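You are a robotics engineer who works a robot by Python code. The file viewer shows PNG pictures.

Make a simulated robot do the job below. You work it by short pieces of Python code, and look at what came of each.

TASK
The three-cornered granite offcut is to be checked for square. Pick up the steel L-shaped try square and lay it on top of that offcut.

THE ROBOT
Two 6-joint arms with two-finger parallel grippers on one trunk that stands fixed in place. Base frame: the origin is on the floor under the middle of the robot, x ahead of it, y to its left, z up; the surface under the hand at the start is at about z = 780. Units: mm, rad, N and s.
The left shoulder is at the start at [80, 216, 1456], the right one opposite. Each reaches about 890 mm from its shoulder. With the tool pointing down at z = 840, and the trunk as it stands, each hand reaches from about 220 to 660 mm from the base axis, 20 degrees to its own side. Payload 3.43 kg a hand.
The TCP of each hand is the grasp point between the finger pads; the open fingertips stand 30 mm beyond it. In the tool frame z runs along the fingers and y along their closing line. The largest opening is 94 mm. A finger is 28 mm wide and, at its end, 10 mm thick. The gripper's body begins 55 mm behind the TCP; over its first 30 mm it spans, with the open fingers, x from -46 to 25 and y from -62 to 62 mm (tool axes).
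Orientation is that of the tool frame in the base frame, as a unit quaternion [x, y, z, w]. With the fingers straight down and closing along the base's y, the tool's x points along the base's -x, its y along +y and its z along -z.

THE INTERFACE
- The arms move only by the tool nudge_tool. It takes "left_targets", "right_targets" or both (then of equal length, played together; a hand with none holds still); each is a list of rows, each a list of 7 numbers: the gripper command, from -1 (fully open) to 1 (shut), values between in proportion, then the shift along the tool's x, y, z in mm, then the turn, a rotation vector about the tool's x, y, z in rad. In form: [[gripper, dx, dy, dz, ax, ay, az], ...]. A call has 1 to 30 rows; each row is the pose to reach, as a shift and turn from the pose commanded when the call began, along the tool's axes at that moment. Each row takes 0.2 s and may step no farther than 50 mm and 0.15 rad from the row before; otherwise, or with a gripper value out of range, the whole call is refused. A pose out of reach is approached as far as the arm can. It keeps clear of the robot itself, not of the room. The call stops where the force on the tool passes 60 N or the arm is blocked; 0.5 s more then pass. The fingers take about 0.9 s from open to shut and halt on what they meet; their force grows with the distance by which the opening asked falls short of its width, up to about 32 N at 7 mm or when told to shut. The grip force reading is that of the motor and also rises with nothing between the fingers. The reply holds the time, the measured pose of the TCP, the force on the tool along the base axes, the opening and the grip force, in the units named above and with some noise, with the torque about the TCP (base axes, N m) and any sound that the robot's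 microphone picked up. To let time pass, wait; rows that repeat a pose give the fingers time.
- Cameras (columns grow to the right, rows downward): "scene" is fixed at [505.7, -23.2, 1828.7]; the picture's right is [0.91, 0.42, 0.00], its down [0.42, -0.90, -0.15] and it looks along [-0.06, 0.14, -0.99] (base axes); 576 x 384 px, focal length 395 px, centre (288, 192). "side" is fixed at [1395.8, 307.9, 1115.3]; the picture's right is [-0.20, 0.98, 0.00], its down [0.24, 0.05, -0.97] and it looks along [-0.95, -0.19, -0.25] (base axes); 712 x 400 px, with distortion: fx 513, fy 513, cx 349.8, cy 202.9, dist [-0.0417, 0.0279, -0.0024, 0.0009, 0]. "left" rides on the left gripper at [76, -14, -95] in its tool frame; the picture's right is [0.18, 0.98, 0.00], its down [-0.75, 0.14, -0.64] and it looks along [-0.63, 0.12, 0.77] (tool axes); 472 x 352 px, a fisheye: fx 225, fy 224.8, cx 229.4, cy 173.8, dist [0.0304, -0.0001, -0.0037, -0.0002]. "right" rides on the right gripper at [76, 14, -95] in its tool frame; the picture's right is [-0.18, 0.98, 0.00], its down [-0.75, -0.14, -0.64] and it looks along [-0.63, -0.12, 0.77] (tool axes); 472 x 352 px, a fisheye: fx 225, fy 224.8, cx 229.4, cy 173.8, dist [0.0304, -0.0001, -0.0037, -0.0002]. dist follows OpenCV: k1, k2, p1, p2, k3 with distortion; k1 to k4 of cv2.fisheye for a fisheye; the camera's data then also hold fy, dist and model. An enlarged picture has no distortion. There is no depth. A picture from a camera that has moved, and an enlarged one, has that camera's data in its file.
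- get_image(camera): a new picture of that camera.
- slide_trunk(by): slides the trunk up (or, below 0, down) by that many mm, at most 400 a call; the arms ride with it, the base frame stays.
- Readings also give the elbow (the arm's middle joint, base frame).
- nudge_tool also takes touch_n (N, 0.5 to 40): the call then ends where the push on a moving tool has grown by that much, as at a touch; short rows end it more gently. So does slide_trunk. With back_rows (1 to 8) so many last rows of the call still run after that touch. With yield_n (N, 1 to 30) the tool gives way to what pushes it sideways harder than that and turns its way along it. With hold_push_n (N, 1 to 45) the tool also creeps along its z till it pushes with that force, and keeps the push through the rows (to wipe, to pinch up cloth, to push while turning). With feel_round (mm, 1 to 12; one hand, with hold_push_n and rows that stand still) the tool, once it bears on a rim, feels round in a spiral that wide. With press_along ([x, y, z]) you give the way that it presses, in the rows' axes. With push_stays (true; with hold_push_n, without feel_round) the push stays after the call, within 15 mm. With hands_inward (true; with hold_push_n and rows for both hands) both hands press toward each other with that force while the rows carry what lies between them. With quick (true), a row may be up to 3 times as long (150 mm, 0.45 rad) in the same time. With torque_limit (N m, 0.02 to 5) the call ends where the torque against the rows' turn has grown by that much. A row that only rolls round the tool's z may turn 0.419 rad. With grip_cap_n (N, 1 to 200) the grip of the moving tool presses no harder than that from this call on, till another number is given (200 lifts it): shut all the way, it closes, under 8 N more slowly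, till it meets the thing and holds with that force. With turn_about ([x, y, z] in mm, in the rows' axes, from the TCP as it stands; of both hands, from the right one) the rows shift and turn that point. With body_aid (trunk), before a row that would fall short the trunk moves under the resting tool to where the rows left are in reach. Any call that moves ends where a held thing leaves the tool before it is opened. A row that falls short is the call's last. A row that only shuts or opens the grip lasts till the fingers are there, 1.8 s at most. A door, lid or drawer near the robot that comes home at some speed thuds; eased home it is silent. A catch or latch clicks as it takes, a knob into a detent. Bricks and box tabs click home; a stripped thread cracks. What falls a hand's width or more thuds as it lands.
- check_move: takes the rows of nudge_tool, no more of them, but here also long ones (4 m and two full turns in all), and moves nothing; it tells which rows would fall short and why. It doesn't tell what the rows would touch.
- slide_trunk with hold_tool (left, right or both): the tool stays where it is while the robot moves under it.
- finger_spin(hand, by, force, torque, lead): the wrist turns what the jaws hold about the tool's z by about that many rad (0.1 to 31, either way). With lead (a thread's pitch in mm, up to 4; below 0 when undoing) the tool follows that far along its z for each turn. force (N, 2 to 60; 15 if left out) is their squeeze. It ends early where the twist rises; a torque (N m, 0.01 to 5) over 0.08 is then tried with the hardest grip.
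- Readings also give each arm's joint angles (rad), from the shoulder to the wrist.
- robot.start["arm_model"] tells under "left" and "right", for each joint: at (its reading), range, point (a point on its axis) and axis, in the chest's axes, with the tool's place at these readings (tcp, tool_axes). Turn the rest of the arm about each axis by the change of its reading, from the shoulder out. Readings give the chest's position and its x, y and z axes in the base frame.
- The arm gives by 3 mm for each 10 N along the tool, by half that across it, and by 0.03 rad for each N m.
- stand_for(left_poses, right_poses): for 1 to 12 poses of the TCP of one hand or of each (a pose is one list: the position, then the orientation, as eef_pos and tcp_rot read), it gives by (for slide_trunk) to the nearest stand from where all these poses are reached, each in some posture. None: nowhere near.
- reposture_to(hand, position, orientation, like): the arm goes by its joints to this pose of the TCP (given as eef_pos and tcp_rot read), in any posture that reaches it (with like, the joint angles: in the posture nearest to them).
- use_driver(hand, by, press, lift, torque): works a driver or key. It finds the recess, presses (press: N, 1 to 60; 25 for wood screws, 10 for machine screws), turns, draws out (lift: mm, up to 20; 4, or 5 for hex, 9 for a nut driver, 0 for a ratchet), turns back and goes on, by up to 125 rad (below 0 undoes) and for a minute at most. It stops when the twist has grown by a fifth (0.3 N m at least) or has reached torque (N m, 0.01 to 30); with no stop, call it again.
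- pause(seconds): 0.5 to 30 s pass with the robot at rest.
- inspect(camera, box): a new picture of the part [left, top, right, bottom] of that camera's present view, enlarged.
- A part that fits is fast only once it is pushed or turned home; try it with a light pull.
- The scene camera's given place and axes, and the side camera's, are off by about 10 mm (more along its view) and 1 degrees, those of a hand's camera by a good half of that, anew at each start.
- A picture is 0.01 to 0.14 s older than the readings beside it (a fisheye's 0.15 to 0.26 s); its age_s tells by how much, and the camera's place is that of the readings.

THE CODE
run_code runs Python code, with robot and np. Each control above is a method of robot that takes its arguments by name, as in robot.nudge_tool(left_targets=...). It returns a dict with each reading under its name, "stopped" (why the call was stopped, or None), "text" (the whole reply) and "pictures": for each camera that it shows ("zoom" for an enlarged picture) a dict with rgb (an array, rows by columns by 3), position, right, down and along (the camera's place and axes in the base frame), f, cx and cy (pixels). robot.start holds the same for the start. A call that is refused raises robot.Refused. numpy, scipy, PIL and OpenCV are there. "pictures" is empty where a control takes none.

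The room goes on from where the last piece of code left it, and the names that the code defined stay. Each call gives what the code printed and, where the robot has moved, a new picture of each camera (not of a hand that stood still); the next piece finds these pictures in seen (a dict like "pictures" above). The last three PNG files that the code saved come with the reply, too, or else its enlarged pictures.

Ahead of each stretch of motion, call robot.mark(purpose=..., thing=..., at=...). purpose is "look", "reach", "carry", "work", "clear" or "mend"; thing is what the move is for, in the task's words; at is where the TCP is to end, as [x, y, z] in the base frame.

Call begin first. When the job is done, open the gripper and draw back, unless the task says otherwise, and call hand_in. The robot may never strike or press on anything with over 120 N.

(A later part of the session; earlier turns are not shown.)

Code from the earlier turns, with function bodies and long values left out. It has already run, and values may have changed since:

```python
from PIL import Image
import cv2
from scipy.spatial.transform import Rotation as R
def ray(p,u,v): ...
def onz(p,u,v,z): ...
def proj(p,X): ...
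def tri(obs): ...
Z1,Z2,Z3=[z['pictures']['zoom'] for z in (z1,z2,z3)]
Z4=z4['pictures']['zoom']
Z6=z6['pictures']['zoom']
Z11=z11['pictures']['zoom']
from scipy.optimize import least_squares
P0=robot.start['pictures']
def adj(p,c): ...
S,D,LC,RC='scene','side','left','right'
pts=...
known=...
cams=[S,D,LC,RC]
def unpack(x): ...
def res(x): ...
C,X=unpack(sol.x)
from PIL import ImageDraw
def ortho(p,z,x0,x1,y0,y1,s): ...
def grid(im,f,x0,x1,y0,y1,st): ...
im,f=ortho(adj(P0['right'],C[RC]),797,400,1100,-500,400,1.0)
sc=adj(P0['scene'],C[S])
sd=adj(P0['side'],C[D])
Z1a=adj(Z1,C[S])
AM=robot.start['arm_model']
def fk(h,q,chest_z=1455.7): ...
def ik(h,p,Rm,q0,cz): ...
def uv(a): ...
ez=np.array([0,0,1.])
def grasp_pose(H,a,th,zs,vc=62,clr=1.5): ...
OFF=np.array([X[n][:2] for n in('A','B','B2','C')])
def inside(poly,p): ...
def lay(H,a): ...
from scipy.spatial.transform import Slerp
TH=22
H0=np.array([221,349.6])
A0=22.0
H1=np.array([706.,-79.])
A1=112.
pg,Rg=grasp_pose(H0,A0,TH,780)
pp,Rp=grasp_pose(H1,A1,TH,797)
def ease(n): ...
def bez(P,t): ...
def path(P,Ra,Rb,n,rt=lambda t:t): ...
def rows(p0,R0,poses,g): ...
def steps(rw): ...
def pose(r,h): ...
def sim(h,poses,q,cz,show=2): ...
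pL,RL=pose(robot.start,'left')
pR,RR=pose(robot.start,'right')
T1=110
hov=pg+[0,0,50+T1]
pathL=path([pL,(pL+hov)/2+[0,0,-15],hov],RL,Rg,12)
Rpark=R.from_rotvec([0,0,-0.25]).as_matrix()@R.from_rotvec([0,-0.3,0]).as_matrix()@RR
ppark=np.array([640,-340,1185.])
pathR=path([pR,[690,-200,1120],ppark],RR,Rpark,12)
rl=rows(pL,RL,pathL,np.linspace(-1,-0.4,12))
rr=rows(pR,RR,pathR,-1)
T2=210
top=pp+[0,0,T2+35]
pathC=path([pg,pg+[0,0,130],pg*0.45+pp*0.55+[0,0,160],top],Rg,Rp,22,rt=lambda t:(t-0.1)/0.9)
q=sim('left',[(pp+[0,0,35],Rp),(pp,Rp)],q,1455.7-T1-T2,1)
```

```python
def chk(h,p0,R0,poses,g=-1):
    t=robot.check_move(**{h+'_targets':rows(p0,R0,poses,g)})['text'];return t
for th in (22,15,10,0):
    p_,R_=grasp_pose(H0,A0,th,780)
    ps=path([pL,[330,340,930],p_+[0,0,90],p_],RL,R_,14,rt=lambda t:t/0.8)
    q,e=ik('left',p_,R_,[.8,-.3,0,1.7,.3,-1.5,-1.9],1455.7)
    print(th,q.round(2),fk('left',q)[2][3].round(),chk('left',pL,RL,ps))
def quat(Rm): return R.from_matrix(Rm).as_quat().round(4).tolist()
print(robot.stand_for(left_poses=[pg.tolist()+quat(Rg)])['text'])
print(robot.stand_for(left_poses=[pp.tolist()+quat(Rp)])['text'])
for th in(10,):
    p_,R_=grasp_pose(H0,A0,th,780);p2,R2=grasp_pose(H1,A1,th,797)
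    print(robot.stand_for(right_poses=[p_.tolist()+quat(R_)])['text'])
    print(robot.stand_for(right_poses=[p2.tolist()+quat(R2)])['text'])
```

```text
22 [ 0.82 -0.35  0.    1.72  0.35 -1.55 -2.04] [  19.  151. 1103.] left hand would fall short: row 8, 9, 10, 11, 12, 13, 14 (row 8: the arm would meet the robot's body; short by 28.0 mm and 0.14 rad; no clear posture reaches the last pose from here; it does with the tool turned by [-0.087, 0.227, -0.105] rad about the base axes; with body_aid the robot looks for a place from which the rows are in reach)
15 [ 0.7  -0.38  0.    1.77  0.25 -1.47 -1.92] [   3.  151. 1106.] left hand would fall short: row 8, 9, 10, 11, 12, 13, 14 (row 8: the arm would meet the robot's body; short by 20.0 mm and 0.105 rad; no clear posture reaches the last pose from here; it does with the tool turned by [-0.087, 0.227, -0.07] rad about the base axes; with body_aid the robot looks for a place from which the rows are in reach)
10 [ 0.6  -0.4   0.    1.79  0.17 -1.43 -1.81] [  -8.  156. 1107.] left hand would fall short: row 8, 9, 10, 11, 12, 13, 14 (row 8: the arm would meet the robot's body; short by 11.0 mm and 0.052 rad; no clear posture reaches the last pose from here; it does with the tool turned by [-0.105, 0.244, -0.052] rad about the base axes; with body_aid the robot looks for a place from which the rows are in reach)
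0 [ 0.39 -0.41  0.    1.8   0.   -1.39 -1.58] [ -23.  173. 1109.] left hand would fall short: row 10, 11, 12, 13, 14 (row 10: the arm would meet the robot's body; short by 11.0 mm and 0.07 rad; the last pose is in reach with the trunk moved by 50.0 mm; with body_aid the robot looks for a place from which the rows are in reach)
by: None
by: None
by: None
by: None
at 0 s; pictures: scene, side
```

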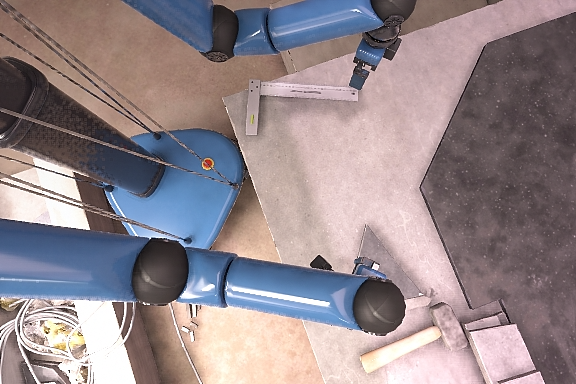

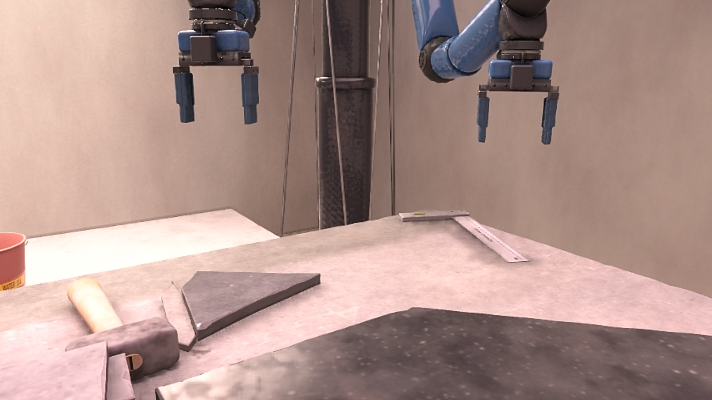

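```python
def grasp_pose2(H,a,th,zs,vc=62,clr=1.5,flip=False):
    u,v=uv(a);t=np.radians(th)
    z=np.sin(t)*v-np.cos(t)*ez;y=u;x=np.cross(y,z)
    tip=np.r_[H[:2],zs+clr+14*abs(np.sin(t))]+15.3*u+vc*v
    if flip: x,y=-x,-y
    return tip-30*z,np.stack([x,y,z],1)
for flip in(False,True):
  for th in (0,-8,-15,-22):
    p_,R_=grasp_pose2(H0,A0,th,780,65,flip=flip)
    ps=path([pL,[350,330,930],p_+[0,0,90],p_],RL,R_,18,rt=lambda t:t/0.9)
    q,e=ik('left',p_,R_,[.3,-.3,0,1.7,0,-1.5,1.5 if flip else -1.5],1455.7)
    print(flip,th,q.round(2),fk('left',q)[2][3].round(),chk('left',pL,RL,ps)[:260],robot.stand_for(left_poses=[p_.tolist()+quat(R_)])['text'])
for d in (0,20,40,60,100):
    print('P',d,robot.stand_for(left_poses=[(pp+d*np.array([-.93,.36,0])).tolist()+quat(Rp)])['text'])
HN=np.array([868,13])+55*np.array([-.877,.48])+5*np.array([-.48,-.877]);AN=241.3
for th in(-10,-15,-20,-25):
    p_,R_=grasp_pose2(HN,AN,th,797,65,flip=True)
    q,e=ik('left',p_,R_,[-.3,1.1,0,.5,0,-1.4,0],1455.7-300)
    print('N',th,p_.round(),q.round(2),round(e),robot.stand_for(left_poses=[p_.tolist()+quat(R_)])['text'])
```

```text
False 0 [ 0.42 -0.41  0.    1.8   0.   -1.39 -1.6 ] [ -21.  171. 1109.] left hand would fall short: row 13, 14, 15, 16, 17, 18 (row 13: the arm would meet the robot's body; short by 10.0 mm and 0.052 rad; the last pose is in reach with the trunk moved by 50.0 mm; with body_aid the robot looks for a place from which the rows are in by: None
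False -8 [ 0.25 -0.41  0.    1.8  -0.14 -1.41 -1.41] [ -26.  188. 1108.] every row is in reach by: 0.0
False -15 [ 0.11 -0.39  0.    1.77 -0.25 -1.46 -1.26] [ -22.  204. 1106.] every row is in reach by: 0.0
False -22 [-0.01 -0.36  0.    1.73 -0.35 -1.53 -1.13] [ -13.  217. 1104.] every row is in reach by: 0.0
True 0 [ 0.42 -0.41  0.    1.8   0.   -1.39  1.54] [ -22.  171. 1109.] left hand would fall short: row 13, 14, 15, 16, 17, 18 (row 13: the arm would meet the robot's body; short by 11.0 mm and 0.105 rad; the last pose is in reach with the trunk moved by 50.0 mm; with body_aid the robot looks for a place from which the rows are in by: None
True -8 [ 0.25 -0.41  0.    1.8  -0.14 -1.41  1.73] [ -26.  189. 1108.] every row is in reach by: 0.0
True -15 [ 0.11 -0.39  0.    1.77 -0.25 -1.46  1.88] [ -22.  204. 1106.] every row is in reach by: 0.0
True -22 [-0.01 -0.36  0.    1.73 -0.35 -1.53  2.01] [ -13.  217. 1104.] every row is in reach by: 0.0
P 0 by: None
P 20 by: None
P 40 by: -500.0
P 60 by: -500.0
P 100 by: None
N -10 [748.  55. 830.] [-0.22  1.05  0.    0.7   0.05 -1.59 -0.27] 0 by: None
N -15 [746.  57. 831.] [-0.21  0.96  0.    0.89  0.07 -1.6  -0.28] 0 by: -400.0
N -20 [744.  58. 831.] [-0.2   0.88  0.    1.03  0.1  -1.58 -0.28] 0 by: -400.0
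N -25 [742.  59. 832.] [-0.19  0.81  0.    1.14  0.13 -1.54 -0.28] 0 by: -400.0
at 0 s; pictures: scene, side
```

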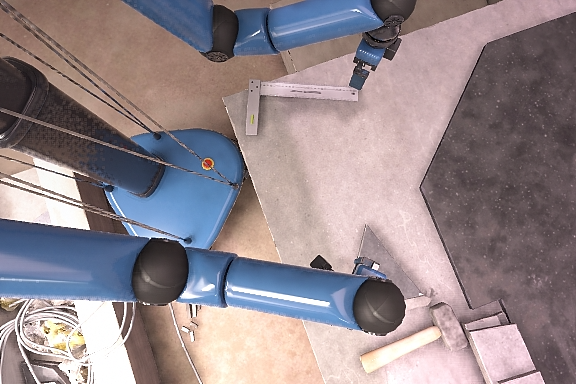

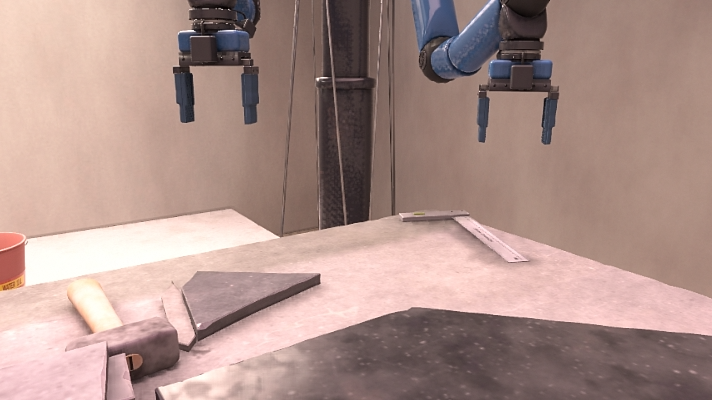

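```python
out=[]
for a in (235,240,245,250,255,260):
    for hx in range(800,860,8):
        for hy in range(25,85,8):
            u,v=uv(a);H=np.array([hx,hy],float)
            if inside(OFF,H+150*u[:2]+79*v[:2])<-12: continue
            if inside(OFF,H+22*u[:2]+79*v[:2])<2: continue
            try:o=lay(H,a)
            except Exception: continue
            if o['stock_on']<0.62 or o['tip_z']<7: continue
            out.append((min(o['m'][1],o['m'][2]+10,o['c'][0],o['c'][2]+25),a,hx,hy,o))
out.sort(key=lambda t:-t[0])
for o in out[:25]: print(o)
```

```text
(32, 245, 848, 41, {'U': np.float64(138.0), 'stock_on': np.float64(0.65), 'm': [14, 35, 22], 'c': [33, 48, 10], 'tip_z': np.float64(8.9)})
(32, 250, 840, 49, {'U': np.float64(138.0), 'stock_on': np.float64(0.75), 'm': [14, 35, 22], 'c': [35, 51, 7], 'tip_z': np.float64(8.9)})
(32, 255, 824, 65, {'U': np.float64(146.0), 'stock_on': np.float64(0.64), 'm': [14, 34, 27], 'c': [34, 59, 7], 'tip_z': np.float64(9.8)})
(30, 250, 832, 57, {'U': np.float64(146.0), 'stock_on': np.float64(0.65), 'm': [14, 37, 25], 'c': [32, 62, 5], 'tip_z': np.float64(9.8)})
(30, 250, 848, 49, {'U': np.float64(136.0), 'stock_on': np.float64(0.64), 'm': [14, 34, 20], 'c': [31, 46, 6], 'tip_z': np.float64(8.6)})
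(30, 255, 824, 57, {'U': np.float64(138.0), 'stock_on': np.float64(0.76), 'm': [14, 30, 24], 'c': [41, 58, 5], 'tip_z': np.float64(8.9)})
(29, 240, 856, 25, {'U': np.float64(128.0), 'stock_on': np.float64(0.75), 'm': [14, 30, 19], 'c': [37, 38, 7], 'tip_z': np.float64(7.5)})
(29, 250, 832, 49, {'U': np.float64(138.0), 'stock_on': np.float64(0.82), 'm': [14, 33, 24], 'c': [39, 56, 4], 'tip_z': np.float64(8.9)})
(29, 255, 832, 57, {'U': np.float64(138.0), 'stock_on': np.float64(0.75), 'm': [14, 32, 24], 'c': [37, 54, 4], 'tip_z': np.float64(8.9)})
(28, 240, 848, 33, {'U': np.float64(140.0), 'stock_on': np.float64(0.65), 'm': [14, 36, 22], 'c': [34, 50, 3], 'tip_z': np.float64(9.1)})
(28, 245, 840, 41, {'U': np.float64(138.0), 'stock_on': np.float64(0.77), 'm': [14, 35, 22], 'c': [37, 53, 3], 'tip_z': np.float64(8.9)})
(28, 255, 840, 57, {'U': np.float64(136.0), 'stock_on': np.float64(0.7), 'm': [14, 34, 20], 'c': [33, 49, 3], 'tip_z': np.float64(8.6)})
(28, 260, 816, 65, {'U': np.float64(140.0), 'stock_on': np.float64(0.69), 'm': [14, 28, 24], 'c': [42, 55, 3], 'tip_z': np.float64(9.1)})
(27, 240, 848, 25, {'U': np.float64(130.0), 'stock_on': np.float64(0.88), 'm': [14, 31, 20], 'c': [41, 43, 2], 'tip_z': np.float64(7.8)})
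(27, 245, 840, 33, {'U': np.float64(128.0), 'stock_on': np.float64(0.96), 'm': [14, 30, 21], 'c': [44, 46, 2], 'tip_z': np.float64(7.5)})
(27, 245, 848, 33, {'U': np.float64(128.0), 'stock_on': np.float64(0.87), 'm': [14, 30, 19], 'c': [40, 42, 2], 'tip_z': np.float64(7.5)})
(27, 245, 856, 33, {'U': np.float64(126.0), 'stock_on': np.float64(0.75), 'm': [14, 29, 17], 'c': [36, 37, 2], 'tip_z': np.float64(7.2)})
(27, 260, 824, 65, {'U': np.float64(140.0), 'stock_on': np.float64(0.68), 'm': [14, 31, 22], 'c': [38, 57, 2], 'tip_z': np.float64(9.1)})
(27, 260, 832, 65, {'U': np.float64(136.0), 'stock_on': np.float64(0.67), 'm': [14, 29, 17], 'c': [35, 52, 2], 'tip_z': np.float64(8.6)})
(25, 250, 832, 41, {'U': np.float64(130.0), 'stock_on': np.float64(0.93), 'm': [14, 29, 20], 'c': [46, 49, 0], 'tip_z': np.float64(7.8)})
(25, 260, 808, 65, {'U': np.float64(140.0), 'stock_on': np.float64(0.69), 'm': [14, 25, 21], 'c': [46, 48, 1], 'tip_z': np.float64(9.1)})
(24, 250, 840, 41, {'U': np.float64(128.0), 'stock_on': np.float64(0.9), 'm': [14, 30, 21], 'c': [42, 45, -1], 'tip_z': np.float64(7.5)})
(24, 255, 816, 65, {'U': np.float64(148.0), 'stock_on': np.float64(0.67), 'm': [14, 31, 26], 'c': [38, 51, -1], 'tip_z': np.float64(10.0)})
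(23, 250, 848, 41, {'U': np.float64(126.0), 'stock_on': np.float64(0.82), 'm': [14, 29, 17], 'c': [38, 40, -2], 'tip_z': np.float64(7.2)})
(23, 255, 816, 57, {'U': np.float64(140.0), 'stock_on': np.float64(0.77), 'm': [14, 28, 24], 'c': [45, 50, -2], 'tip_z': np.float64(9.1)})
at 0 s; pictures: none, as the robot has not moved
```

```python
TH=-17;VC=66
H1=np.array([832.,48.]);A1=249.
print(lay(H1,A1))
pg,Rg=grasp_pose2(H0,A0,TH,780,VC,flip=True)
pp,Rp=grasp_pose2(H1,A1,TH,797,VC,flip=True)
pre=pg-55*Rg[:,2]
print(pg.round(1),pre.round(1),pp.round(1))
pathL=path([pL,[390,350,975],pg-150*Rg[:,2],pre],RL,Rg,18)
q=sim('left',pathL,robot.start['left_joint angles'],1455.7,3)
Rpark=R.from_rotvec([0,0,-0.3]).as_matrix()@RR
ppark=np.array([640,-390,1057.])
pathR=path([pR,[680,-215,1057],ppark],RR,Rpark,18)
sim('right',pathR,robot.start['right_joint angles'],1455.7,6)
rl=rows(pL,RL,pathL,np.linspace(-1,-0.45,18));rr=rows(pR,RR,pathR,-1)
print(steps(rl),steps(rr))
print(robot.check_move(left_targets=rl+rows(pL,RL,[(pg,Rg)],-.45),right_targets=rr+rr[-1:])['text'])
T2=215
top=pp+[0,0,T2+30]
def carry(pg,Rg,top,Rp,n=26): return path([pg,pg+[10,-5,130],pg*0.45+top*0.55+[0,0,20],top],Rg,Rp,n,rt=lambda t:(t-0.08)/0.92)
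pathC=carry(pg,Rg,top,Rp)
print(steps(rows(pg,Rg,pathC,1)))
q=sim('left',pathC,q,1455.7,3)
u0,v0=uv(A0);tipL=Rg.T@(np.r_[H0,781]+300*u0-pg)
print([ (p+Rm@tipL).round().tolist() for p,Rm in pathC[::2]])
q=sim('left',[(pp+[0,0,30],Rp),(pp,Rp)],q,1455.7-T2,1)
```

```text
{'U': np.float64(138.0), 'stock_on': np.float64(0.83), 'm': [14, 33, 24], 'c': [39, 57, 2], 'tip_z': np.float64(8.9)}
[263.2 286.  814.3] [269.2 271.1 866.9] [756.7  60.5 831.3]
0 [ 489.  408. 1015.] [ 0.44  0.31  0.    1.69 -0.01 -1.99 -0.38] e 0.0 elbow [ 211.  277. 1122.]
3 [443. 378. 998.] [ 0.4   0.13  0.    1.88 -0.04 -1.96 -0.08] e 0.0 elbow [ 157.  248. 1102.]
6 [385. 337. 977.] [ 0.31 -0.09  0.    2.05 -0.11 -1.9   0.35] e 0.0 elbow [  85.  217. 1092.]
9 [330. 297. 951.] [ 0.17 -0.28  0.    2.14 -0.19 -1.82  0.89] e 0.0 elbow [  17.  205. 1097.]
12 [292. 272. 920.] [ 0.03 -0.38  0.    2.11 -0.25 -1.75  1.42] e 0.0 elbow [ -21.  212. 1106.]
15 [273. 267. 886.] [-0.01 -0.41  0.    2.01 -0.27 -1.69  1.8 ] e 0.0 elbow [ -29.  217. 1108.]
17 [269. 271. 867.] [-0.   -0.4   0.    1.94 -0.28 -1.66  1.95] e 0.0 elbow [ -26.  216. 1107.]
0 [ 658.  -54. 1057.] [-0.27  0.78  0.    1.02  0.   -1.8   0.28] e 0.0 elbow [ 351. -140. 1225.]
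6 [ 665. -168. 1057.] [-0.08  0.74  0.    1.11  0.   -1.84  0.19] e 0.0 elbow [ 350. -194. 1212.]
12 [ 655. -309. 1057.] [ 0.16  0.72  0.    1.13 -0.   -1.86  0.07] e 0.0 elbow [ 343. -258. 1208.]
17 [ 640. -390. 1057.] [ 0.3   0.73  0.    1.11 -0.   -1.85 -0.  ] e 0.0 elbow [ 338. -296. 1212.]
(np.float64(25.5), np.float64(0.136)) (np.float64(24.1), np.float64(0.021))
every row is in reach
(np.float64(34.2), np.float64(0.121))
0 [264. 286. 822.] [ 0.07 -0.38  0.    1.79 -0.28 -1.51  1.92] e 0.0 elbow [ -21.  209. 1106.]
3 [275. 280. 854.] [ 0.04 -0.39  0.    1.89 -0.29 -1.59  1.85] e 0.0 elbow [ -22.  212. 1106.]
6 [304. 267. 889.] [-0.04 -0.36  0.    1.99 -0.3  -1.64  1.61] e 0.0 elbow [ -14.  219. 1104.]
9 [357. 243. 924.] [-0.12 -0.27  0.    2.03 -0.29 -1.69  1.32] e 0.0 elbow [  20.  222. 1097.]
12 [430. 209. 957.] [-0.17 -0.09  0.    1.97 -0.26 -1.73  1.  ] e 0.0 elbow [  82.  215. 1092.]
15 [517. 170. 988.] [-0.2   0.13  0.    1.82 -0.2  -1.72  0.68] e 0.0 elbow [ 161.  199. 1101.]
18 [ 605.  130. 1018.] [-0.21  0.37  0.    1.57 -0.12 -1.67  0.38] e 0.0 elbow [ 243.  181. 1132.]
21 [ 683.   94. 1046.] [-0.21  0.62  0.    1.25 -0.03 -1.58  0.11] e 0.0 elbow [ 315.  165. 1183.]
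24 [ 742.   67. 1070.] [-0.21  0.86  0.    0.88  0.03 -1.45 -0.1 ] e 0.0 elbow [ 372.  152. 1248.]
25 [ 757.   61. 1076.] [-0.21  0.94  0.    0.75  0.05 -1.39 -0.16] e 0.0 elbow [ 387.  149. 1272.]
[[500.0, 462.0, 789.0], [506.0, 459.0, 809.0], [544.0, 413.0, 832.0], [588.0, 348.0, 856.0], [631.0, 269.0, 879.0], [669.0, 181.0, 902.0], [699.0, 90.0, 924.0], [720.0, 3.0, 945.0], [731.0, -73.0, 965.0], [734.0, -135.0, 985.0], [733.0, -180.0, 1004.0], [730.0, -209.0, 1022.0], [726.0, -227.0, 1037.0]]
0 [757.  61. 861.] [-0.21  0.94  0.    0.75  0.05 -1.39 -0.16] e 0.0 elbow [ 387.  149. 1057.]
1 [757.  61. 831.] [-0.21  0.95  0.    0.64  0.05 -1.29 -0.16] e 0.0 elbow [ 389.  149. 1060.]
at 0 s; pictures: scene, side
```

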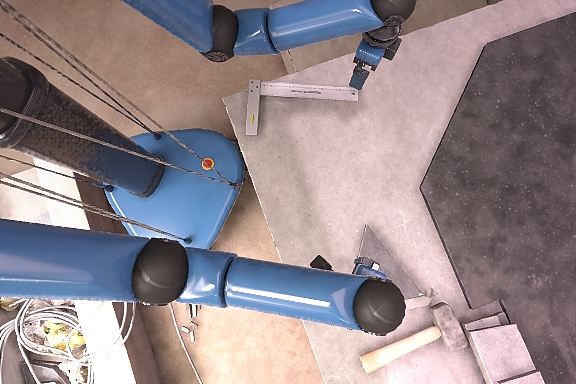

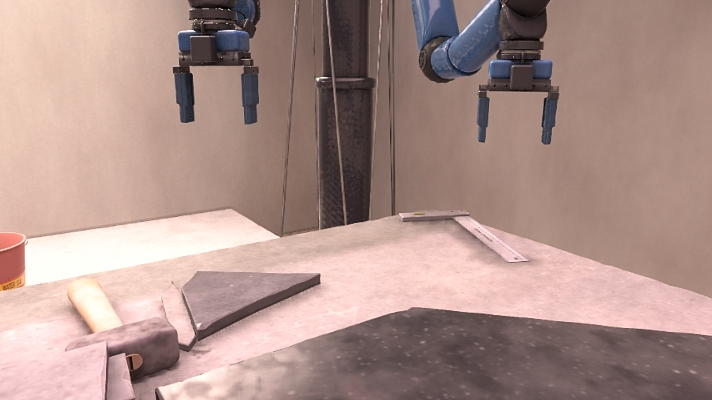

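```python
robot.mark(purpose='reach',thing='steel L-shaped try square',at=pg.round().tolist())
r=robot.nudge_tool(left_targets=rl,right_targets=rr)
print(r['text'])
print(pre.round(1),np.degrees(R.from_matrix(pose(r,'left')[1]@Rg.T).as_rotvec()).round(2))
```

```text
t: 4.2
left_eef_pos: [267.1, 269.9, 865.9]
left_tcp_rot: [0.821, -0.552, -0.121, -0.082]
left_ft_force: [0.0, -0.8, -0.2]
left_ft_torque: [-0.01, 0.0, 0.01]
left_finger_gap: 68.4
left_grasp_force: 0.0
left_joint angles: [-0.002, -0.4, 0.0, 1.948, -0.274, -1.655, 1.948]
left_elbow: [-27.7, 214.9, 1108.0]
right_eef_pos: [639.2, -389.6, 1057.5]
right_tcp_rot: [0.151, 0.989, 0.001, -0.001]
right_ft_force: [-0.5, -0.3, -0.1]
right_ft_torque: [-0.01, 0.01, -0.05]
right_finger_gap: 94.1
right_grasp_force: 0.1
right_joint angles: [0.302, 0.735, 0.0, 1.11, 0.0, -1.845, 0.0]
right_elbow: [338.5, -297.0, 1212.3]
left joints allow a turn about the tool's z of: [4.887, -1.047]
right joints allow a turn about the tool's z of: [2.967, -2.967]
trunk travel left (down, up): [-787.0, 53.0]
chest position: [-0.2, 1.1, 1455.7]
chest axes: [[1.0, 0.0, -0.0002], [0.0, 1.0, 0.0], [0.0002, 0.0, 1.0]]
[269.2 271.1 866.9] [-0.15 -0.13  0.16]
at 4 s; pictures: scene, right, left, side
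```

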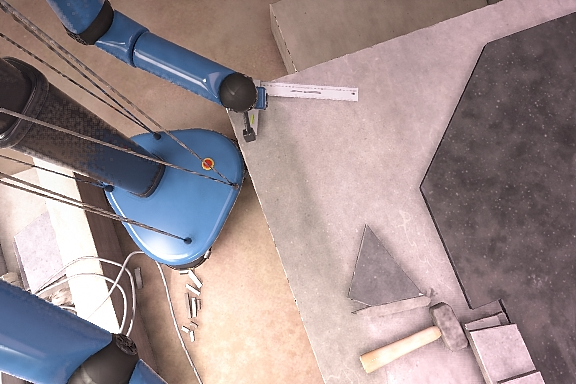

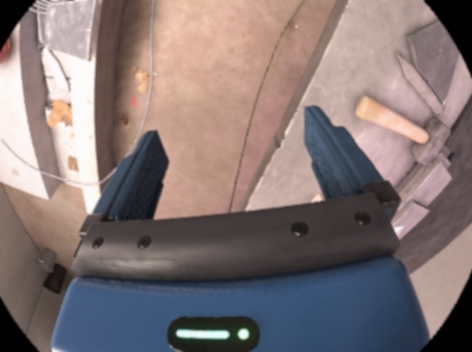

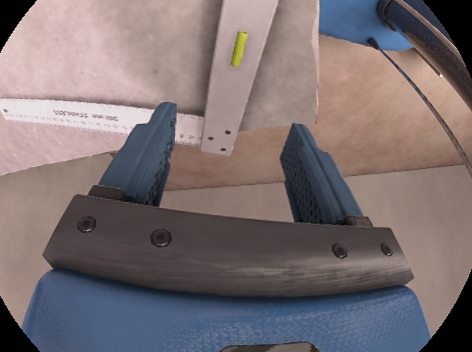

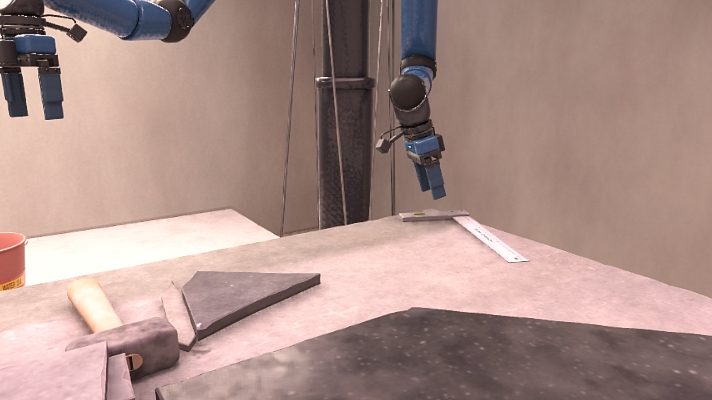

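```python
Y1=robot.inspect(camera='left',box=[140,0,320,170])['pictures']['zoom'];Image.fromarray(Y1['rgb']).save('y1.png')
Y2=robot.inspect(camera='side',box=[385,155,485,230])['pictures']['zoom'];Image.fromarray(Y2['rgb']).save('y2.png')
Y3=robot.inspect(camera='scene',box=[325,215,455,325])['pictures']['zoom'];Image.fromarray(Y3['rgb']).save('y3.png')
for p in (Y1,Y2,Y3): print({a:b for a,b in p.items() if a!='rgb'})
p1,R1=pose(r,'left')
for n in('riv1','riv2','riv3','st_hi','bl_in'): print(n,proj(Y1,X[n]).round())
for dy in(-34.2,34.2):
    print([ (proj(Y1,p1+R1@[dx,dy,30]).round(),proj(adj(Y2,C[D]),p1+R1@[dx,dy,30]).round()) for dx in(-14,14)])
```

```text
{'position': array([317.5, 183.1, 936.2]), 'right': array([-0.8455, -0.5309, -0.0568]), 'down': array([-0.3334,  0.4418,  0.8329]), 'along': array([-0.417 ,  0.7231, -0.5505]), 'f': 448.7, 'cx': 234.0, 'cy': 468.0, 'age_s': 0.181}
{'position': array([1395.8,  307.9, 1115.3]), 'right': array([-0.1954,  0.9807,  0.    ]), 'down': array([ 0.2406,  0.0479, -0.9694]), 'along': array([-0.9508, -0.1894, -0.2453]), 'f': 2715.5, 'cx': -96.0, 'cy': 253.4, 'age_s': 0.066}
{'position': array([ 505.7,  -23.2, 1828.7]), 'right': array([0.9068, 0.4216, 0.    ]), 'down': array([ 0.4167, -0.8962, -0.152 ]), 'along': array([-0.0641,  0.1379, -0.9884]), 'f': 1378.8, 'cx': -68.1, 'cy': -80.3, 'age_s': 0.087}
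riv1 [222. 428.]
riv2 [199. 407.]
riv3 [231. 396.]
st_hi [180. 431.]
bl_in [186. 366.]
[(array([128., 417.]), array([404., 211.])), (array([131., 339.]), array([342., 233.]))]
[(array([324., 447.]), array([346., 174.])), (array([352., 377.]), array([287., 195.]))]
at 4 s; pictures: y1.png, y2.png, y3.png
```

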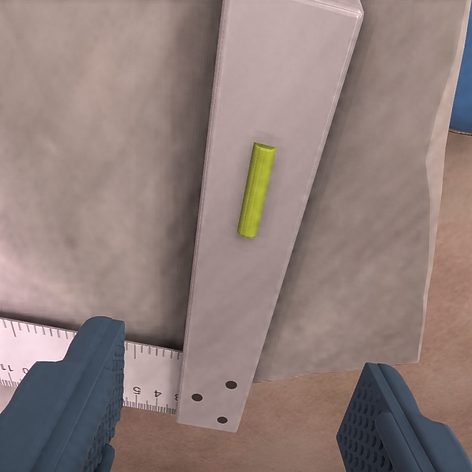

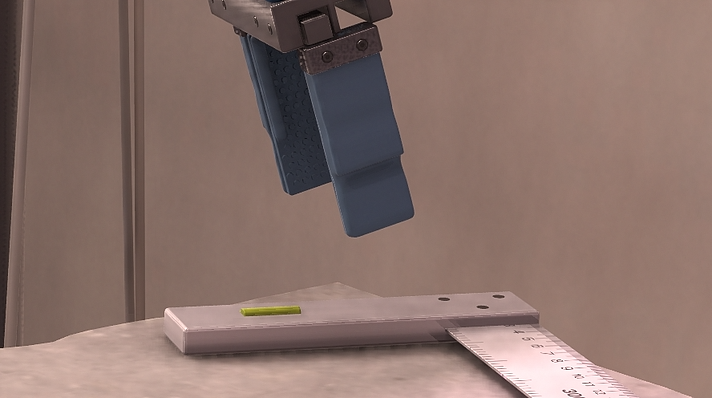

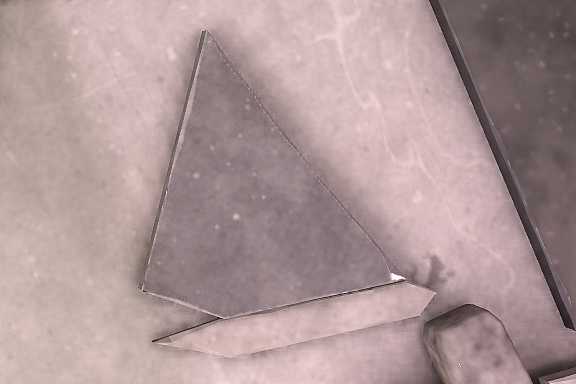

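```python
def adjt(p,c,Rt):
    return adj(p,np.r_[Rt@c[:3],Rt@c[3:]])
for p in (Z6,Z11,P0['left']): p['Rt']=RL
for p in (Z4,P0['right']): p['Rt']=RR
Y1['Rt']=R1
def cam(p,c): return adjt(p,c,p['Rt']) if 'Rt' in p else adj(p,c)
pts['riv1']+=[(LC,Y1,222.5,419.5),(D,Y2,498,296.5)]
pts['riv2']+=[(LC,Y1,197,397.5),(D,Y2,483,307.5)]
pts['riv3']+=[(LC,Y1,231.5,385),(D,Y2,443.5,299)]
pts['st_hi']+=[(LC,Y1,178,423)]
pts['st_fo']+=[(LC,Y1,361,12)]
pts['bl_in']+=[(LC,Y1,183,351),(D,Y2,447,329)]
pts['B']+=[(S,Y3,144,291)]
pts['B2']+=[(S,Y3,224,318)]
pts['Cc']=[(S,Y3,405,279),(D,Z3,218,280)]
known+=[(D,Y2,345,238,p1+R1@[14,-41,30]),(D,Y2,415,217,p1+R1@[-14,-41,30]),(D,Y2,286,195,p1+R1@[14,35,30]),
        (LC,Y1,124,320,p1+R1@[14,-35.5,30]),(LC,Y1,365,364,p1+R1@[14,35.5,30])]
names=list(pts)
def res(x):
    C,X=unpack(x);r=[]
    for c in cams:
        s=(7,0.012) if c in(S,D) else (4,0.007)
        r+=list(C[c][:3]/s[0])+list(C[c][3:]/s[1])
    for n in names:
        for c,p,u,v in pts[n]:
            sg=2.0 if p['f']>400 or c==RC else 1.0
            r+=list((proj(cam(p,C[c]),X[n])-[u,v])/sg)
    for c,p,u,v,Xk in known: r+=list((proj(cam(p,C[c]),Xk)-[u,v])/4)
    r.append((X['Ab'][2]-780)/5)
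    r.append((X['A'][2]-X['B'][2])/1);r.append((X['A'][2]-X['B2'][2])/1)
    return np.array(r)
x0=np.concatenate([np.zeros(24)]+[tri([o[1:] for o in pts[n]])[0] for n in names])
sol=least_squares(res,x0,x_scale=np.r_[np.tile([1,1,1,.002,.002,.002],4),np.ones(3*len(names))])
C,X=unpack(sol.x)
print(sol.cost)
for c in cams: print(c,C[c][:3].round(1),np.degrees(C[c][3:]).round(2))
for n in names: print(n,X[n].round(1),[ (proj(cam(p,C[c]),X[n])-[u,v]).round(1).tolist() for c,p,u,v in pts[n]])
for c,p,u,v,Xk in known: print(c,(proj(cam(p,C[c]),Xk)-[u,v]).round(1))
Y1a=cam(Y1,C[LC]);zt=X['riv2'][2]
for n,uvv in(('heel out',(237,432)),('heel in',(178,423)),('in edge far',(226,0)),('out edge far',(361,14))): print(n,onz(Y1a,*uvv,zt).round(1))
Y2a=cam(Y2,C[D])
o,d=ray(Y2a,184,354);t=(X['st_fi'][0]-o[0])/d[0];print('stock bottom',(o+t*d).round(1))
o,d=ray(Y2a,184,329);t=(X['st_fi'][0]-o[0])/d[0];print('stock top',(o+t*d).round(1))
```

```text
17.813277437326153
scene [ 5.4  0.7 -2.1] [-0.65 -0.41  0.02]
side [ 1.3 -0.8 -4.8] [ 0.38 -0.56 -0.23]
left [-7.2 -0.3  4.9] [-0.34 -0.28  0.11]
right [-2.4 -2.6 -4.8] [ 0.24 -0.29 -0.38]
hole [497.9 436.3 781.6] [[-1.1, 0.4], [-0.1, -0.0], [0.4, 0.5]]
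tip_in [518.  421.8 780.9] [[-1.2, -0.1], [0.1, 0.1], [-0.0, 0.6]]
tip_out [502.6 460.6 780.9] [[0.1, -0.0], [-0.1, -0.0]]
st_fo [281.5 203.8 791.6] [[0.4, 0.7], [-1.2, 0.1], [-0.1, 0.4]]
st_fi [309.  216.  791.8] [[0.2, -0.6], [-0.5, 0.1]]
st_hi [250.2 361.4 791.2] [[-0.4, 0.2], [0.4, -0.3], [-0.2, -0.3]]
riv1 [233.7 344.5 792.2] [[-0.6, 0.7], [0.2, 0.3], [-0.1, -0.3], [0.4, -0.5]]
riv2 [251.5 337.8 791.8] [[0.1, 0.4], [0.8, -0.0], [0.3, -0.6], [0.0, -0.5]]
riv3 [242.9 321.3 792.2] [[-0.4, 0.4], [0.2, 0.2], [-0.1, -0.3], [0.3, -0.4]]
bl_in [267.4 322.8 785.4] [[0.7, -0.8], [-1.4, 0.7], [-0.2, 1.5], [-0.6, 0.6]]
A [673.2 120.3 797.3] [[0.2, 1.3], [-0.3, -1.3], [2.4, 0.2], [-0.7, -0.6]]
Ab [672.8 120.1 780.9] [[0.4, 0.4], [-0.5, 0.1]]
B [705.4 -72.4 797.9] [[-0.4, 1.1], [-0.9, -0.1], [0.3, 0.3], [-0.7, -1.2]]
B2 [765.9 -66.2 796. ] [[-0.5, -1.9], [1.9, 2.3], [-1.5, -0.2]]
C [868.2  13.3 798.9] [[0.5, -0.1], [-0.3, -0.9], [0.8, 1.2]]
spl [ 728.8 -103.1  789.7] [[0.5, -0.3], [-1.0, 0.9], [0.4, -0.5]]
slab [764.6 267.4 797.4] [[-1.2, 0.6], [1.2, 0.2], [-0.1, -0.3]]
Cc [875.4  15.  796.6] [[0.0, 0.0], [0.0, 0.0]]
side [3.9 0.4]
side [-1.9 -0.1]
side [-0.9 -2. ]
side [0.8 0.4]
side [1.5 0. ]
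side [-3.4  0.6]
scene [ 2.1 -1. ]
scene [ 2.4 -0.1]
side [3.7 0.2]
side [-3.3 -0.8]
side [1.9 0.4]
left [-1.1 -0.7]
left [ 1.9 -2.6]
heel out [222.  349.5 791.8]
heel in [250.3 360.8 791.8]
in edge far [308.1 218.5 791.8]
out edge far [281.4 204.  791.8]
stock bottom [309.  215.5 780.3]
stock top [309.  215.2 791.1]
at 4 s; pictures: none, as the robot has not moved
```

```python
H0=np.array([222.,349.5]);A0=22.2
pg,Rg=grasp_pose2(H0,A0,TH,780.4,VC,clr=1.0,flip=True)
ps=path([p1,pg],R1,Rg,5)
rw=rows(p1,R1,ps,[-.45,-.45,-.4,-.3,-.2])+rows(p1,R1,[ps[-1]],1)
robot.mark(purpose='reach',thing='steel L-shaped try square',at=pg.round().tolist())
r=robot.nudge_tool(left_targets=rw)
print(r['text']);print(pg.round(1))
Y4=robot.inspect(camera='side',box=[385,175,485,240])['pictures']['zoom'];Image.fromarray(Y4['rgb']).save('y4.png')
```

```text
t: 6.9
left_eef_pos: [264.8, 287.0, 816.0]
left_tcp_rot: [0.82, -0.553, -0.124, -0.08]
left_ft_force: [-1.3, -0.5, 0.7]
left_ft_torque: [-0.02, 0.02, 0.02]
left_finger_gap: 31.6
left_grasp_force: 31.9
left_joint angles: [0.077, -0.372, 0.0, 1.763, -0.281, -1.491, 1.915]
left_elbow: [-16.7, 205.0, 1107.8]
right_eef_pos: [639.4, -389.5, 1057.6]
right_tcp_rot: [0.151, 0.989, 0.001, -0.001]
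right_ft_force: [-0.6, 0.8, -0.4]
right_ft_torque: [0.01, -0.01, -0.01]
right_finger_gap: 94.1
right_grasp_force: 0.0
right_joint angles: [0.302, 0.735, 0.0, 1.11, 0.0, -1.847, 0.0]
right_elbow: [338.9, -296.0, 1212.1]
left joints allow a turn about the tool's z of: [4.887, -1.047]
trunk travel left (down, up): [-787.0, 53.0]
chest position: [-0.0, 1.2, 1455.7]
chest axes: [[1.0, 0.0, -0.0003], [0.0, 1.0, -0.0001], [0.0003, 0.0001, 1.0]]
[264.4 286.1 814.2]
at 7 s; pictures: scene, left, side, y4.png
```

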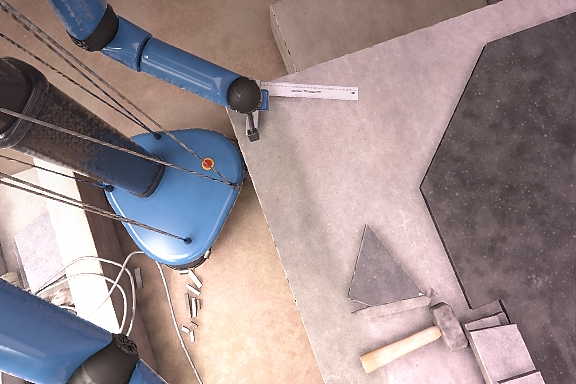

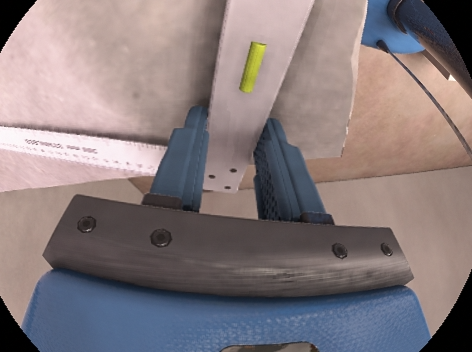

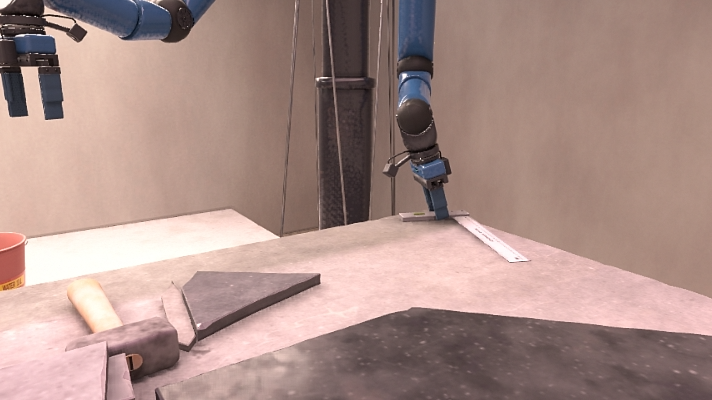

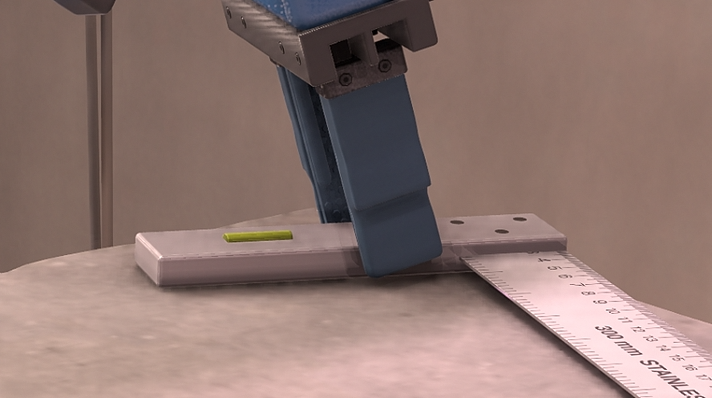

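```python
pG,RG=pose(r,'left');F0=np.array(r['left_ft_force']);M0=np.array(r['left_ft_torque'])
YG=robot.inspect(camera='left',box=[0,20,320,220])['pictures']['zoom']
pp,Rp=grasp_pose2(H1,A1,TH,797.4,VC,clr=2.8,flip=True)
robot.mark(purpose='carry',thing='steel L-shaped try square',at=pp.round().tolist())
ps=path([pG,pG+[0,0,25],pG+[8,-4,50]],RG,RG,5)
r=robot.nudge_tool(left_targets=rows(pG,RG,ps,1))
print(r['text'])
Y5=robot.inspect(camera='side',box=[380,160,560,275])['pictures']['zoom'];Image.fromarray(Y5['rgb']).save('y5.png')
Y6=robot.inspect(camera='left',box=[0,20,320,220])['pictures']['zoom']
Image.fromarray(np.hstack([YG['rgb'],Y6['rgb']])).save('y6.png')
```

```text
t: 8.5
left_eef_pos: [272.2, 282.8, 865.2]
left_tcp_rot: [0.819, -0.554, -0.126, -0.082]
left_ft_force: [-0.3, -0.7, -3.0]
left_ft_torque: [-0.15, 0.12, 0.06]
left_finger_gap: 31.6
left_grasp_force: 32.0
left_joint angles: [0.049, -0.382, 0.0, 1.93, -0.284, -1.651, 1.897]
left_elbow: [-21.5, 214.4, 1106.9]
right_eef_pos: [639.4, -389.4, 1057.6]
right_tcp_rot: [0.151, 0.989, 0.001, -0.001]
right_ft_force: [-1.0, 0.2, -0.8]
right_ft_torque: [0.01, 0.0, 0.0]
right_finger_gap: 94.1
right_grasp_force: 0.2
right_joint angles: [0.302, 0.735, 0.0, 1.11, 0.0, -1.847, 0.0]
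right_elbow: [337.5, -298.2, 1212.4]
left joints allow a turn about the tool's z of: [4.887, -1.047]
trunk travel left (down, up): [-787.0, 53.0]
chest position: [0.1, 1.2, 1455.7]
chest axes: [[1.0, 0.0, -0.0003], [0.0, 1.0, -0.0001], [0.0003, 0.0001, 1.0]]
at 8 s; pictures: scene, left, side, y5.png, y6.png
```

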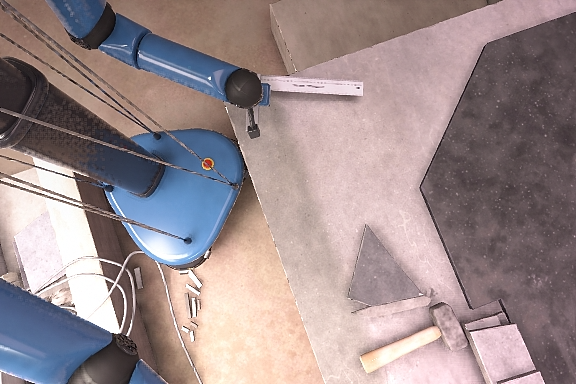

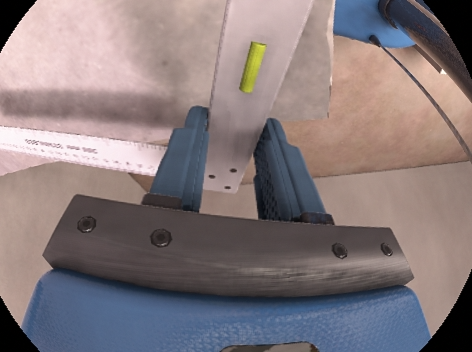

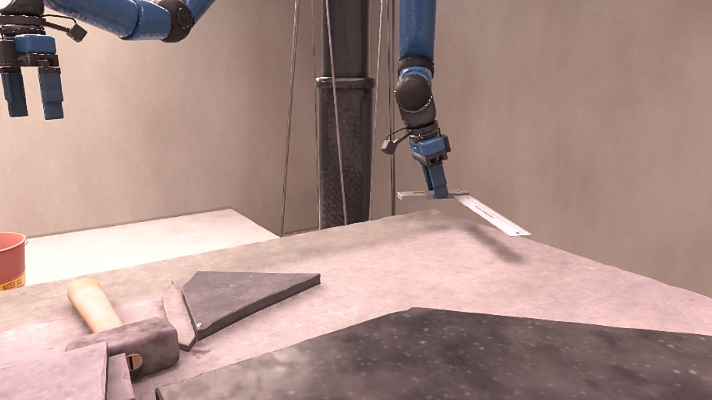

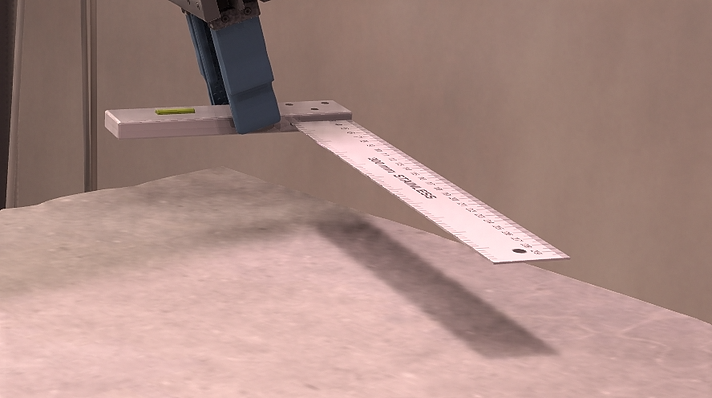

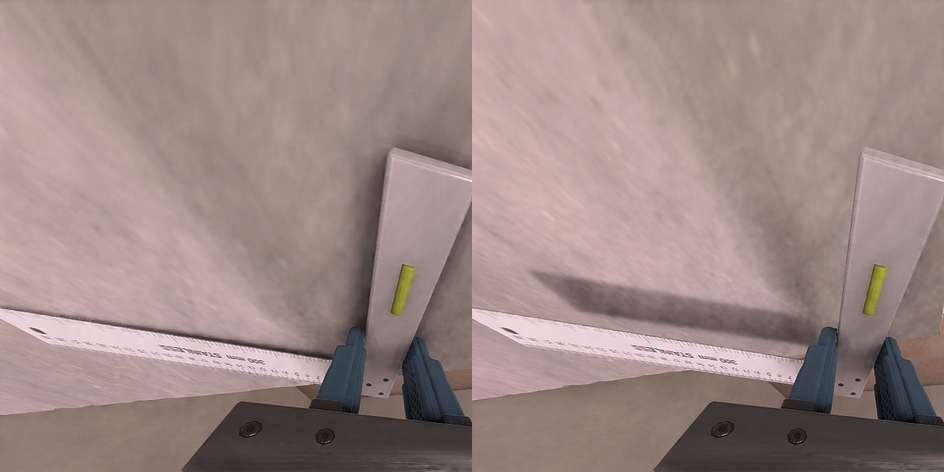

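```python
OFF=np.array([X[n][:2] for n in('A','B','B2','Cc')])
H1=np.array([833.,48.]);A1=249.
print(lay(H1,A1))
def place_pose(H,a,zs=797.4):
    Rz=R.from_rotvec([0,0,np.radians(a-A0)]).as_matrix()
    return np.r_[H,zs]+Rz@(pG-np.r_[H0,780.4]),Rz@RG
pp,Rp=place_pose(H1,A1)
T2=190
top=pp+[0,0,T2+30]
p2,R2=pose(r,'left')
pathC=path([p2,p2+[60,-30,60],p2*0.35+top*0.65+[0,0,20],top],R2,Rp,24)
rw=rows(p2,R2,pathC,1);print(steps(rw),pp.round(1))
q=sim('left',pathC,r['left_joint angles'],1455.7,6)
sim('left',[(pp,Rp)],q,1455.7-T2)
t=robot.check_move(left_targets=rw+rows(p2,R2,[(pp+[0,0,T2-5],Rp)],1))['text'];print(t)
if t.startswith('every row'):
    robot.mark(purpose='carry',thing='steel L-shaped try square',at=pp.round().tolist())
    r=robot.nudge_tool(left_targets=rw)
    print(r['text'])
    if r['stopped'] is None and r['left_finger_gap']>29 and np.linalg.norm(pose(r,'left')[0]-top)<8:
        r=robot.slide_trunk(by=-T2)
        print(r['text'])
```

```text
{'U': np.float64(138.0), 'stock_on': np.float64(0.89), 'm': [14, 33, 22], 'c': [42, 57, 1], 'tip_z': np.float64(8.9)}
(np.float64(34.3), np.float64(0.121)) [758.1  59.6 833. ]
0 [277. 281. 869.] [ 0.03 -0.38  0.    1.94 -0.29 -1.65  1.85] e 0.0 elbow [ -21.  212. 1106.]
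6 [349. 247. 913.] [-0.11 -0.27  0.    1.99 -0.3  -1.7   1.44] e 0.0 elbow [  20.  222. 1097.]
12 [503. 176. 975.] [-0.21  0.1   0.    1.81 -0.24 -1.72  0.82] e 0.0 elbow [ 151.  201. 1099.]
18 [ 671.   99. 1028.] [-0.22  0.57  0.    1.28 -0.07 -1.56  0.21] e 0.0 elbow [ 302.  166. 1172.]
23 [ 758.   60. 1053.] [-0.22  0.95  0.    0.64  0.04 -1.31 -0.16] e 0.0 elbow [ 390.  148. 1277.]
0 [758.  60. 833.] [-0.22  0.99  0.    0.47  0.04 -1.17 -0.17] e 0.0 elbow [ 396.  146. 1099.]
every row is in reach
t: 13.8
left_eef_pos: [757.9, 60.2, 1055.2]
left_tcp_rot: [0.182, 0.972, -0.022, 0.15]
left_ft_force: [0.0, 1.2, -2.7]
left_ft_torque: [0.18, -0.02, 0.02]
left_finger_gap: 31.6
left_grasp_force: 31.9
left_joint angles: [-0.215, 0.942, 0.0, 0.682, 0.035, -1.321, -0.157]
left_elbow: [386.1, 148.1, 1271.9]
right_eef_pos: [639.7, -390.3, 1055.9]
right_tcp_rot: [0.151, 0.989, 0.001, -0.001]
right_ft_force: [-0.6, -0.1, 0.2]
right_ft_torque: [-0.03, -0.02, 0.04]
right_finger_gap: 94.1
right_grasp_force: 0.0
right_joint angles: [0.302, 0.735, 0.0, 1.11, 0.0, -1.847, 0.0]
right_elbow: [337.5, -298.2, 1212.4]
left joints allow a turn about the tool's z of: [2.793, -3.142]
trunk travel left (down, up): [-787.0, 53.0]
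chest position: [1.4, 0.7, 1455.4]
chest axes: [[1.0, 0.0, -0.0007], [0.0, 1.0, 0.0], [0.0007, 0.0, 1.0]]
t: 16.8
left_eef_pos: [756.1, 59.9, 866.7]
left_tcp_rot: [0.182, 0.972, -0.023, 0.15]
left_ft_force: [-0.4, -0.8, -2.6]
left_ft_torque: [0.15, -0.02, 0.01]
left_finger_gap: 31.6
left_grasp_force: 32.2
left_joint angles: [-0.216, 0.941, 0.0, 0.684, 0.035, -1.323, -0.155]
left_elbow: [387.0, 146.8, 1084.4]
right_eef_pos: [638.1, -390.1, 867.8]
right_tcp_rot: [0.151, 0.989, 0.001, -0.001]
right_ft_force: [-0.2, 0.1, 0.2]
right_ft_torque: [-0.01, 0.0, -0.04]
right_finger_gap: 94.1
right_grasp_force: 0.1
right_joint angles: [0.302, 0.735, 0.0, 1.11, 0.0, -1.847, 0.0]
right_elbow: [338.9, -295.1, 1019.8]
trunk travel left (down, up): [-597.0, 243.0]
chest position: [1.0, 0.2, 1266.6]
chest axes: [[1.0, 0.0, -0.0003], [0.0, 1.0, 0.0], [0.0003, 0.0, 1.0]]
at 17 s; pictures: scene, right, left, side
```

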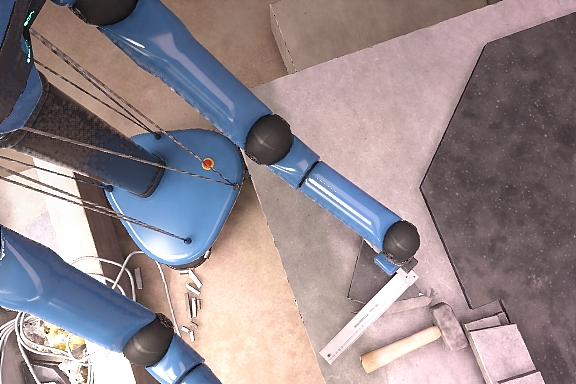

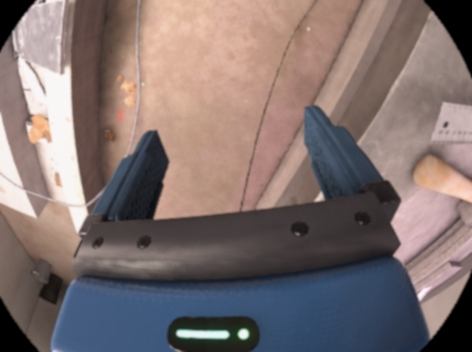

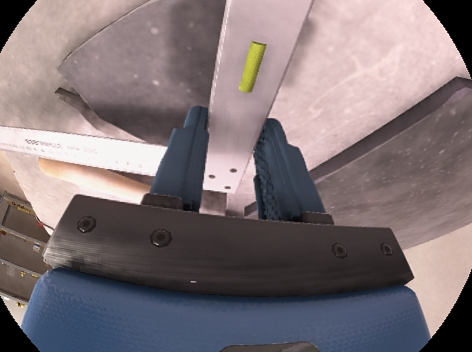

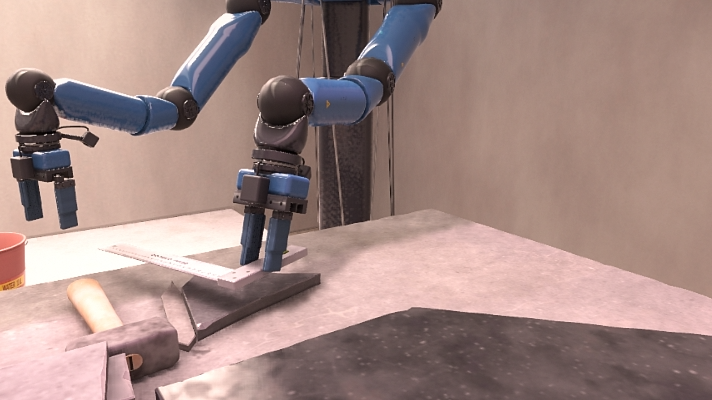

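```python
p3,R3=pose(r,'left')
W1=robot.inspect(camera='scene',box=[305,225,485,375])['pictures']['zoom']
W2=robot.inspect(camera='side',box=[90,225,340,365])['pictures']['zoom']
W3=robot.get_image(camera='left')['pictures']['left'];W3['Rt']=R3
def sq_outline(H,a,z):
    u,v=uv(a);H=np.r_[H,z]
    return [[H+s*u+t*v+[0,0,11.5] for s,t in((0,0),(31,0),(31,158),(0,158),(0,0))],[H+s*u+t*v+[0,0,dz] for s,t,dz in((31,0,5.5),(301,0,.5),(301,42,.5),(31,42,5.5))]]
held=[[p3+R3@RG.T@(x-pG) for x in L_] for L_ in sq_outline(H0,A0,780.4)]
offp=[np.r_[p,797.4] for p in list(OFF)+[OFF[0]]]
def draw(p,c,polys,fn,s=1):
    im=Image.fromarray(p['rgb']);im=im.resize((im.width*s,im.height*s),Image.LANCZOS);d=ImageDraw.Draw(im);pa=cam(p,C[c])
    for pl,col in polys:
        q=[a+(b-a)*t for a,b in zip(pl[:-1],pl[1:]) for t in np.linspace(0,1,12)]
        d.line([tuple((proj(pa,x)+.5)*s-.5) for x in q],fill=col,width=1)
    im.save(fn)
polys=[(h,(0,255,0)) for h in held]+[(offp,(255,255,0))]+[(h,(0,255,255)) for h in sq_outline(H1,A1,797.4)]
draw(W1,S,polys,'w1.png',2);draw(W2,D,polys,'w2.png',2);draw(W3,LC,polys[:3],'w3.png',2)
print(np.round(held[0],1),np.round(held[1],1))
```

```text
[[831.2  48.3 843.3]
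 [820.1  19.4 843.2]
 [672.6  76.  841.9]
 [683.7 104.9 842. ]
 [831.2  48.3 843.3]] [[ 820.1   19.4  837.2]
 [ 723.5 -232.7  831.1]
 [ 684.3 -217.6  830.7]
 [ 780.9   34.5  836.8]]
at 17 s; pictures: w1.png, w2.png, w3.png
```

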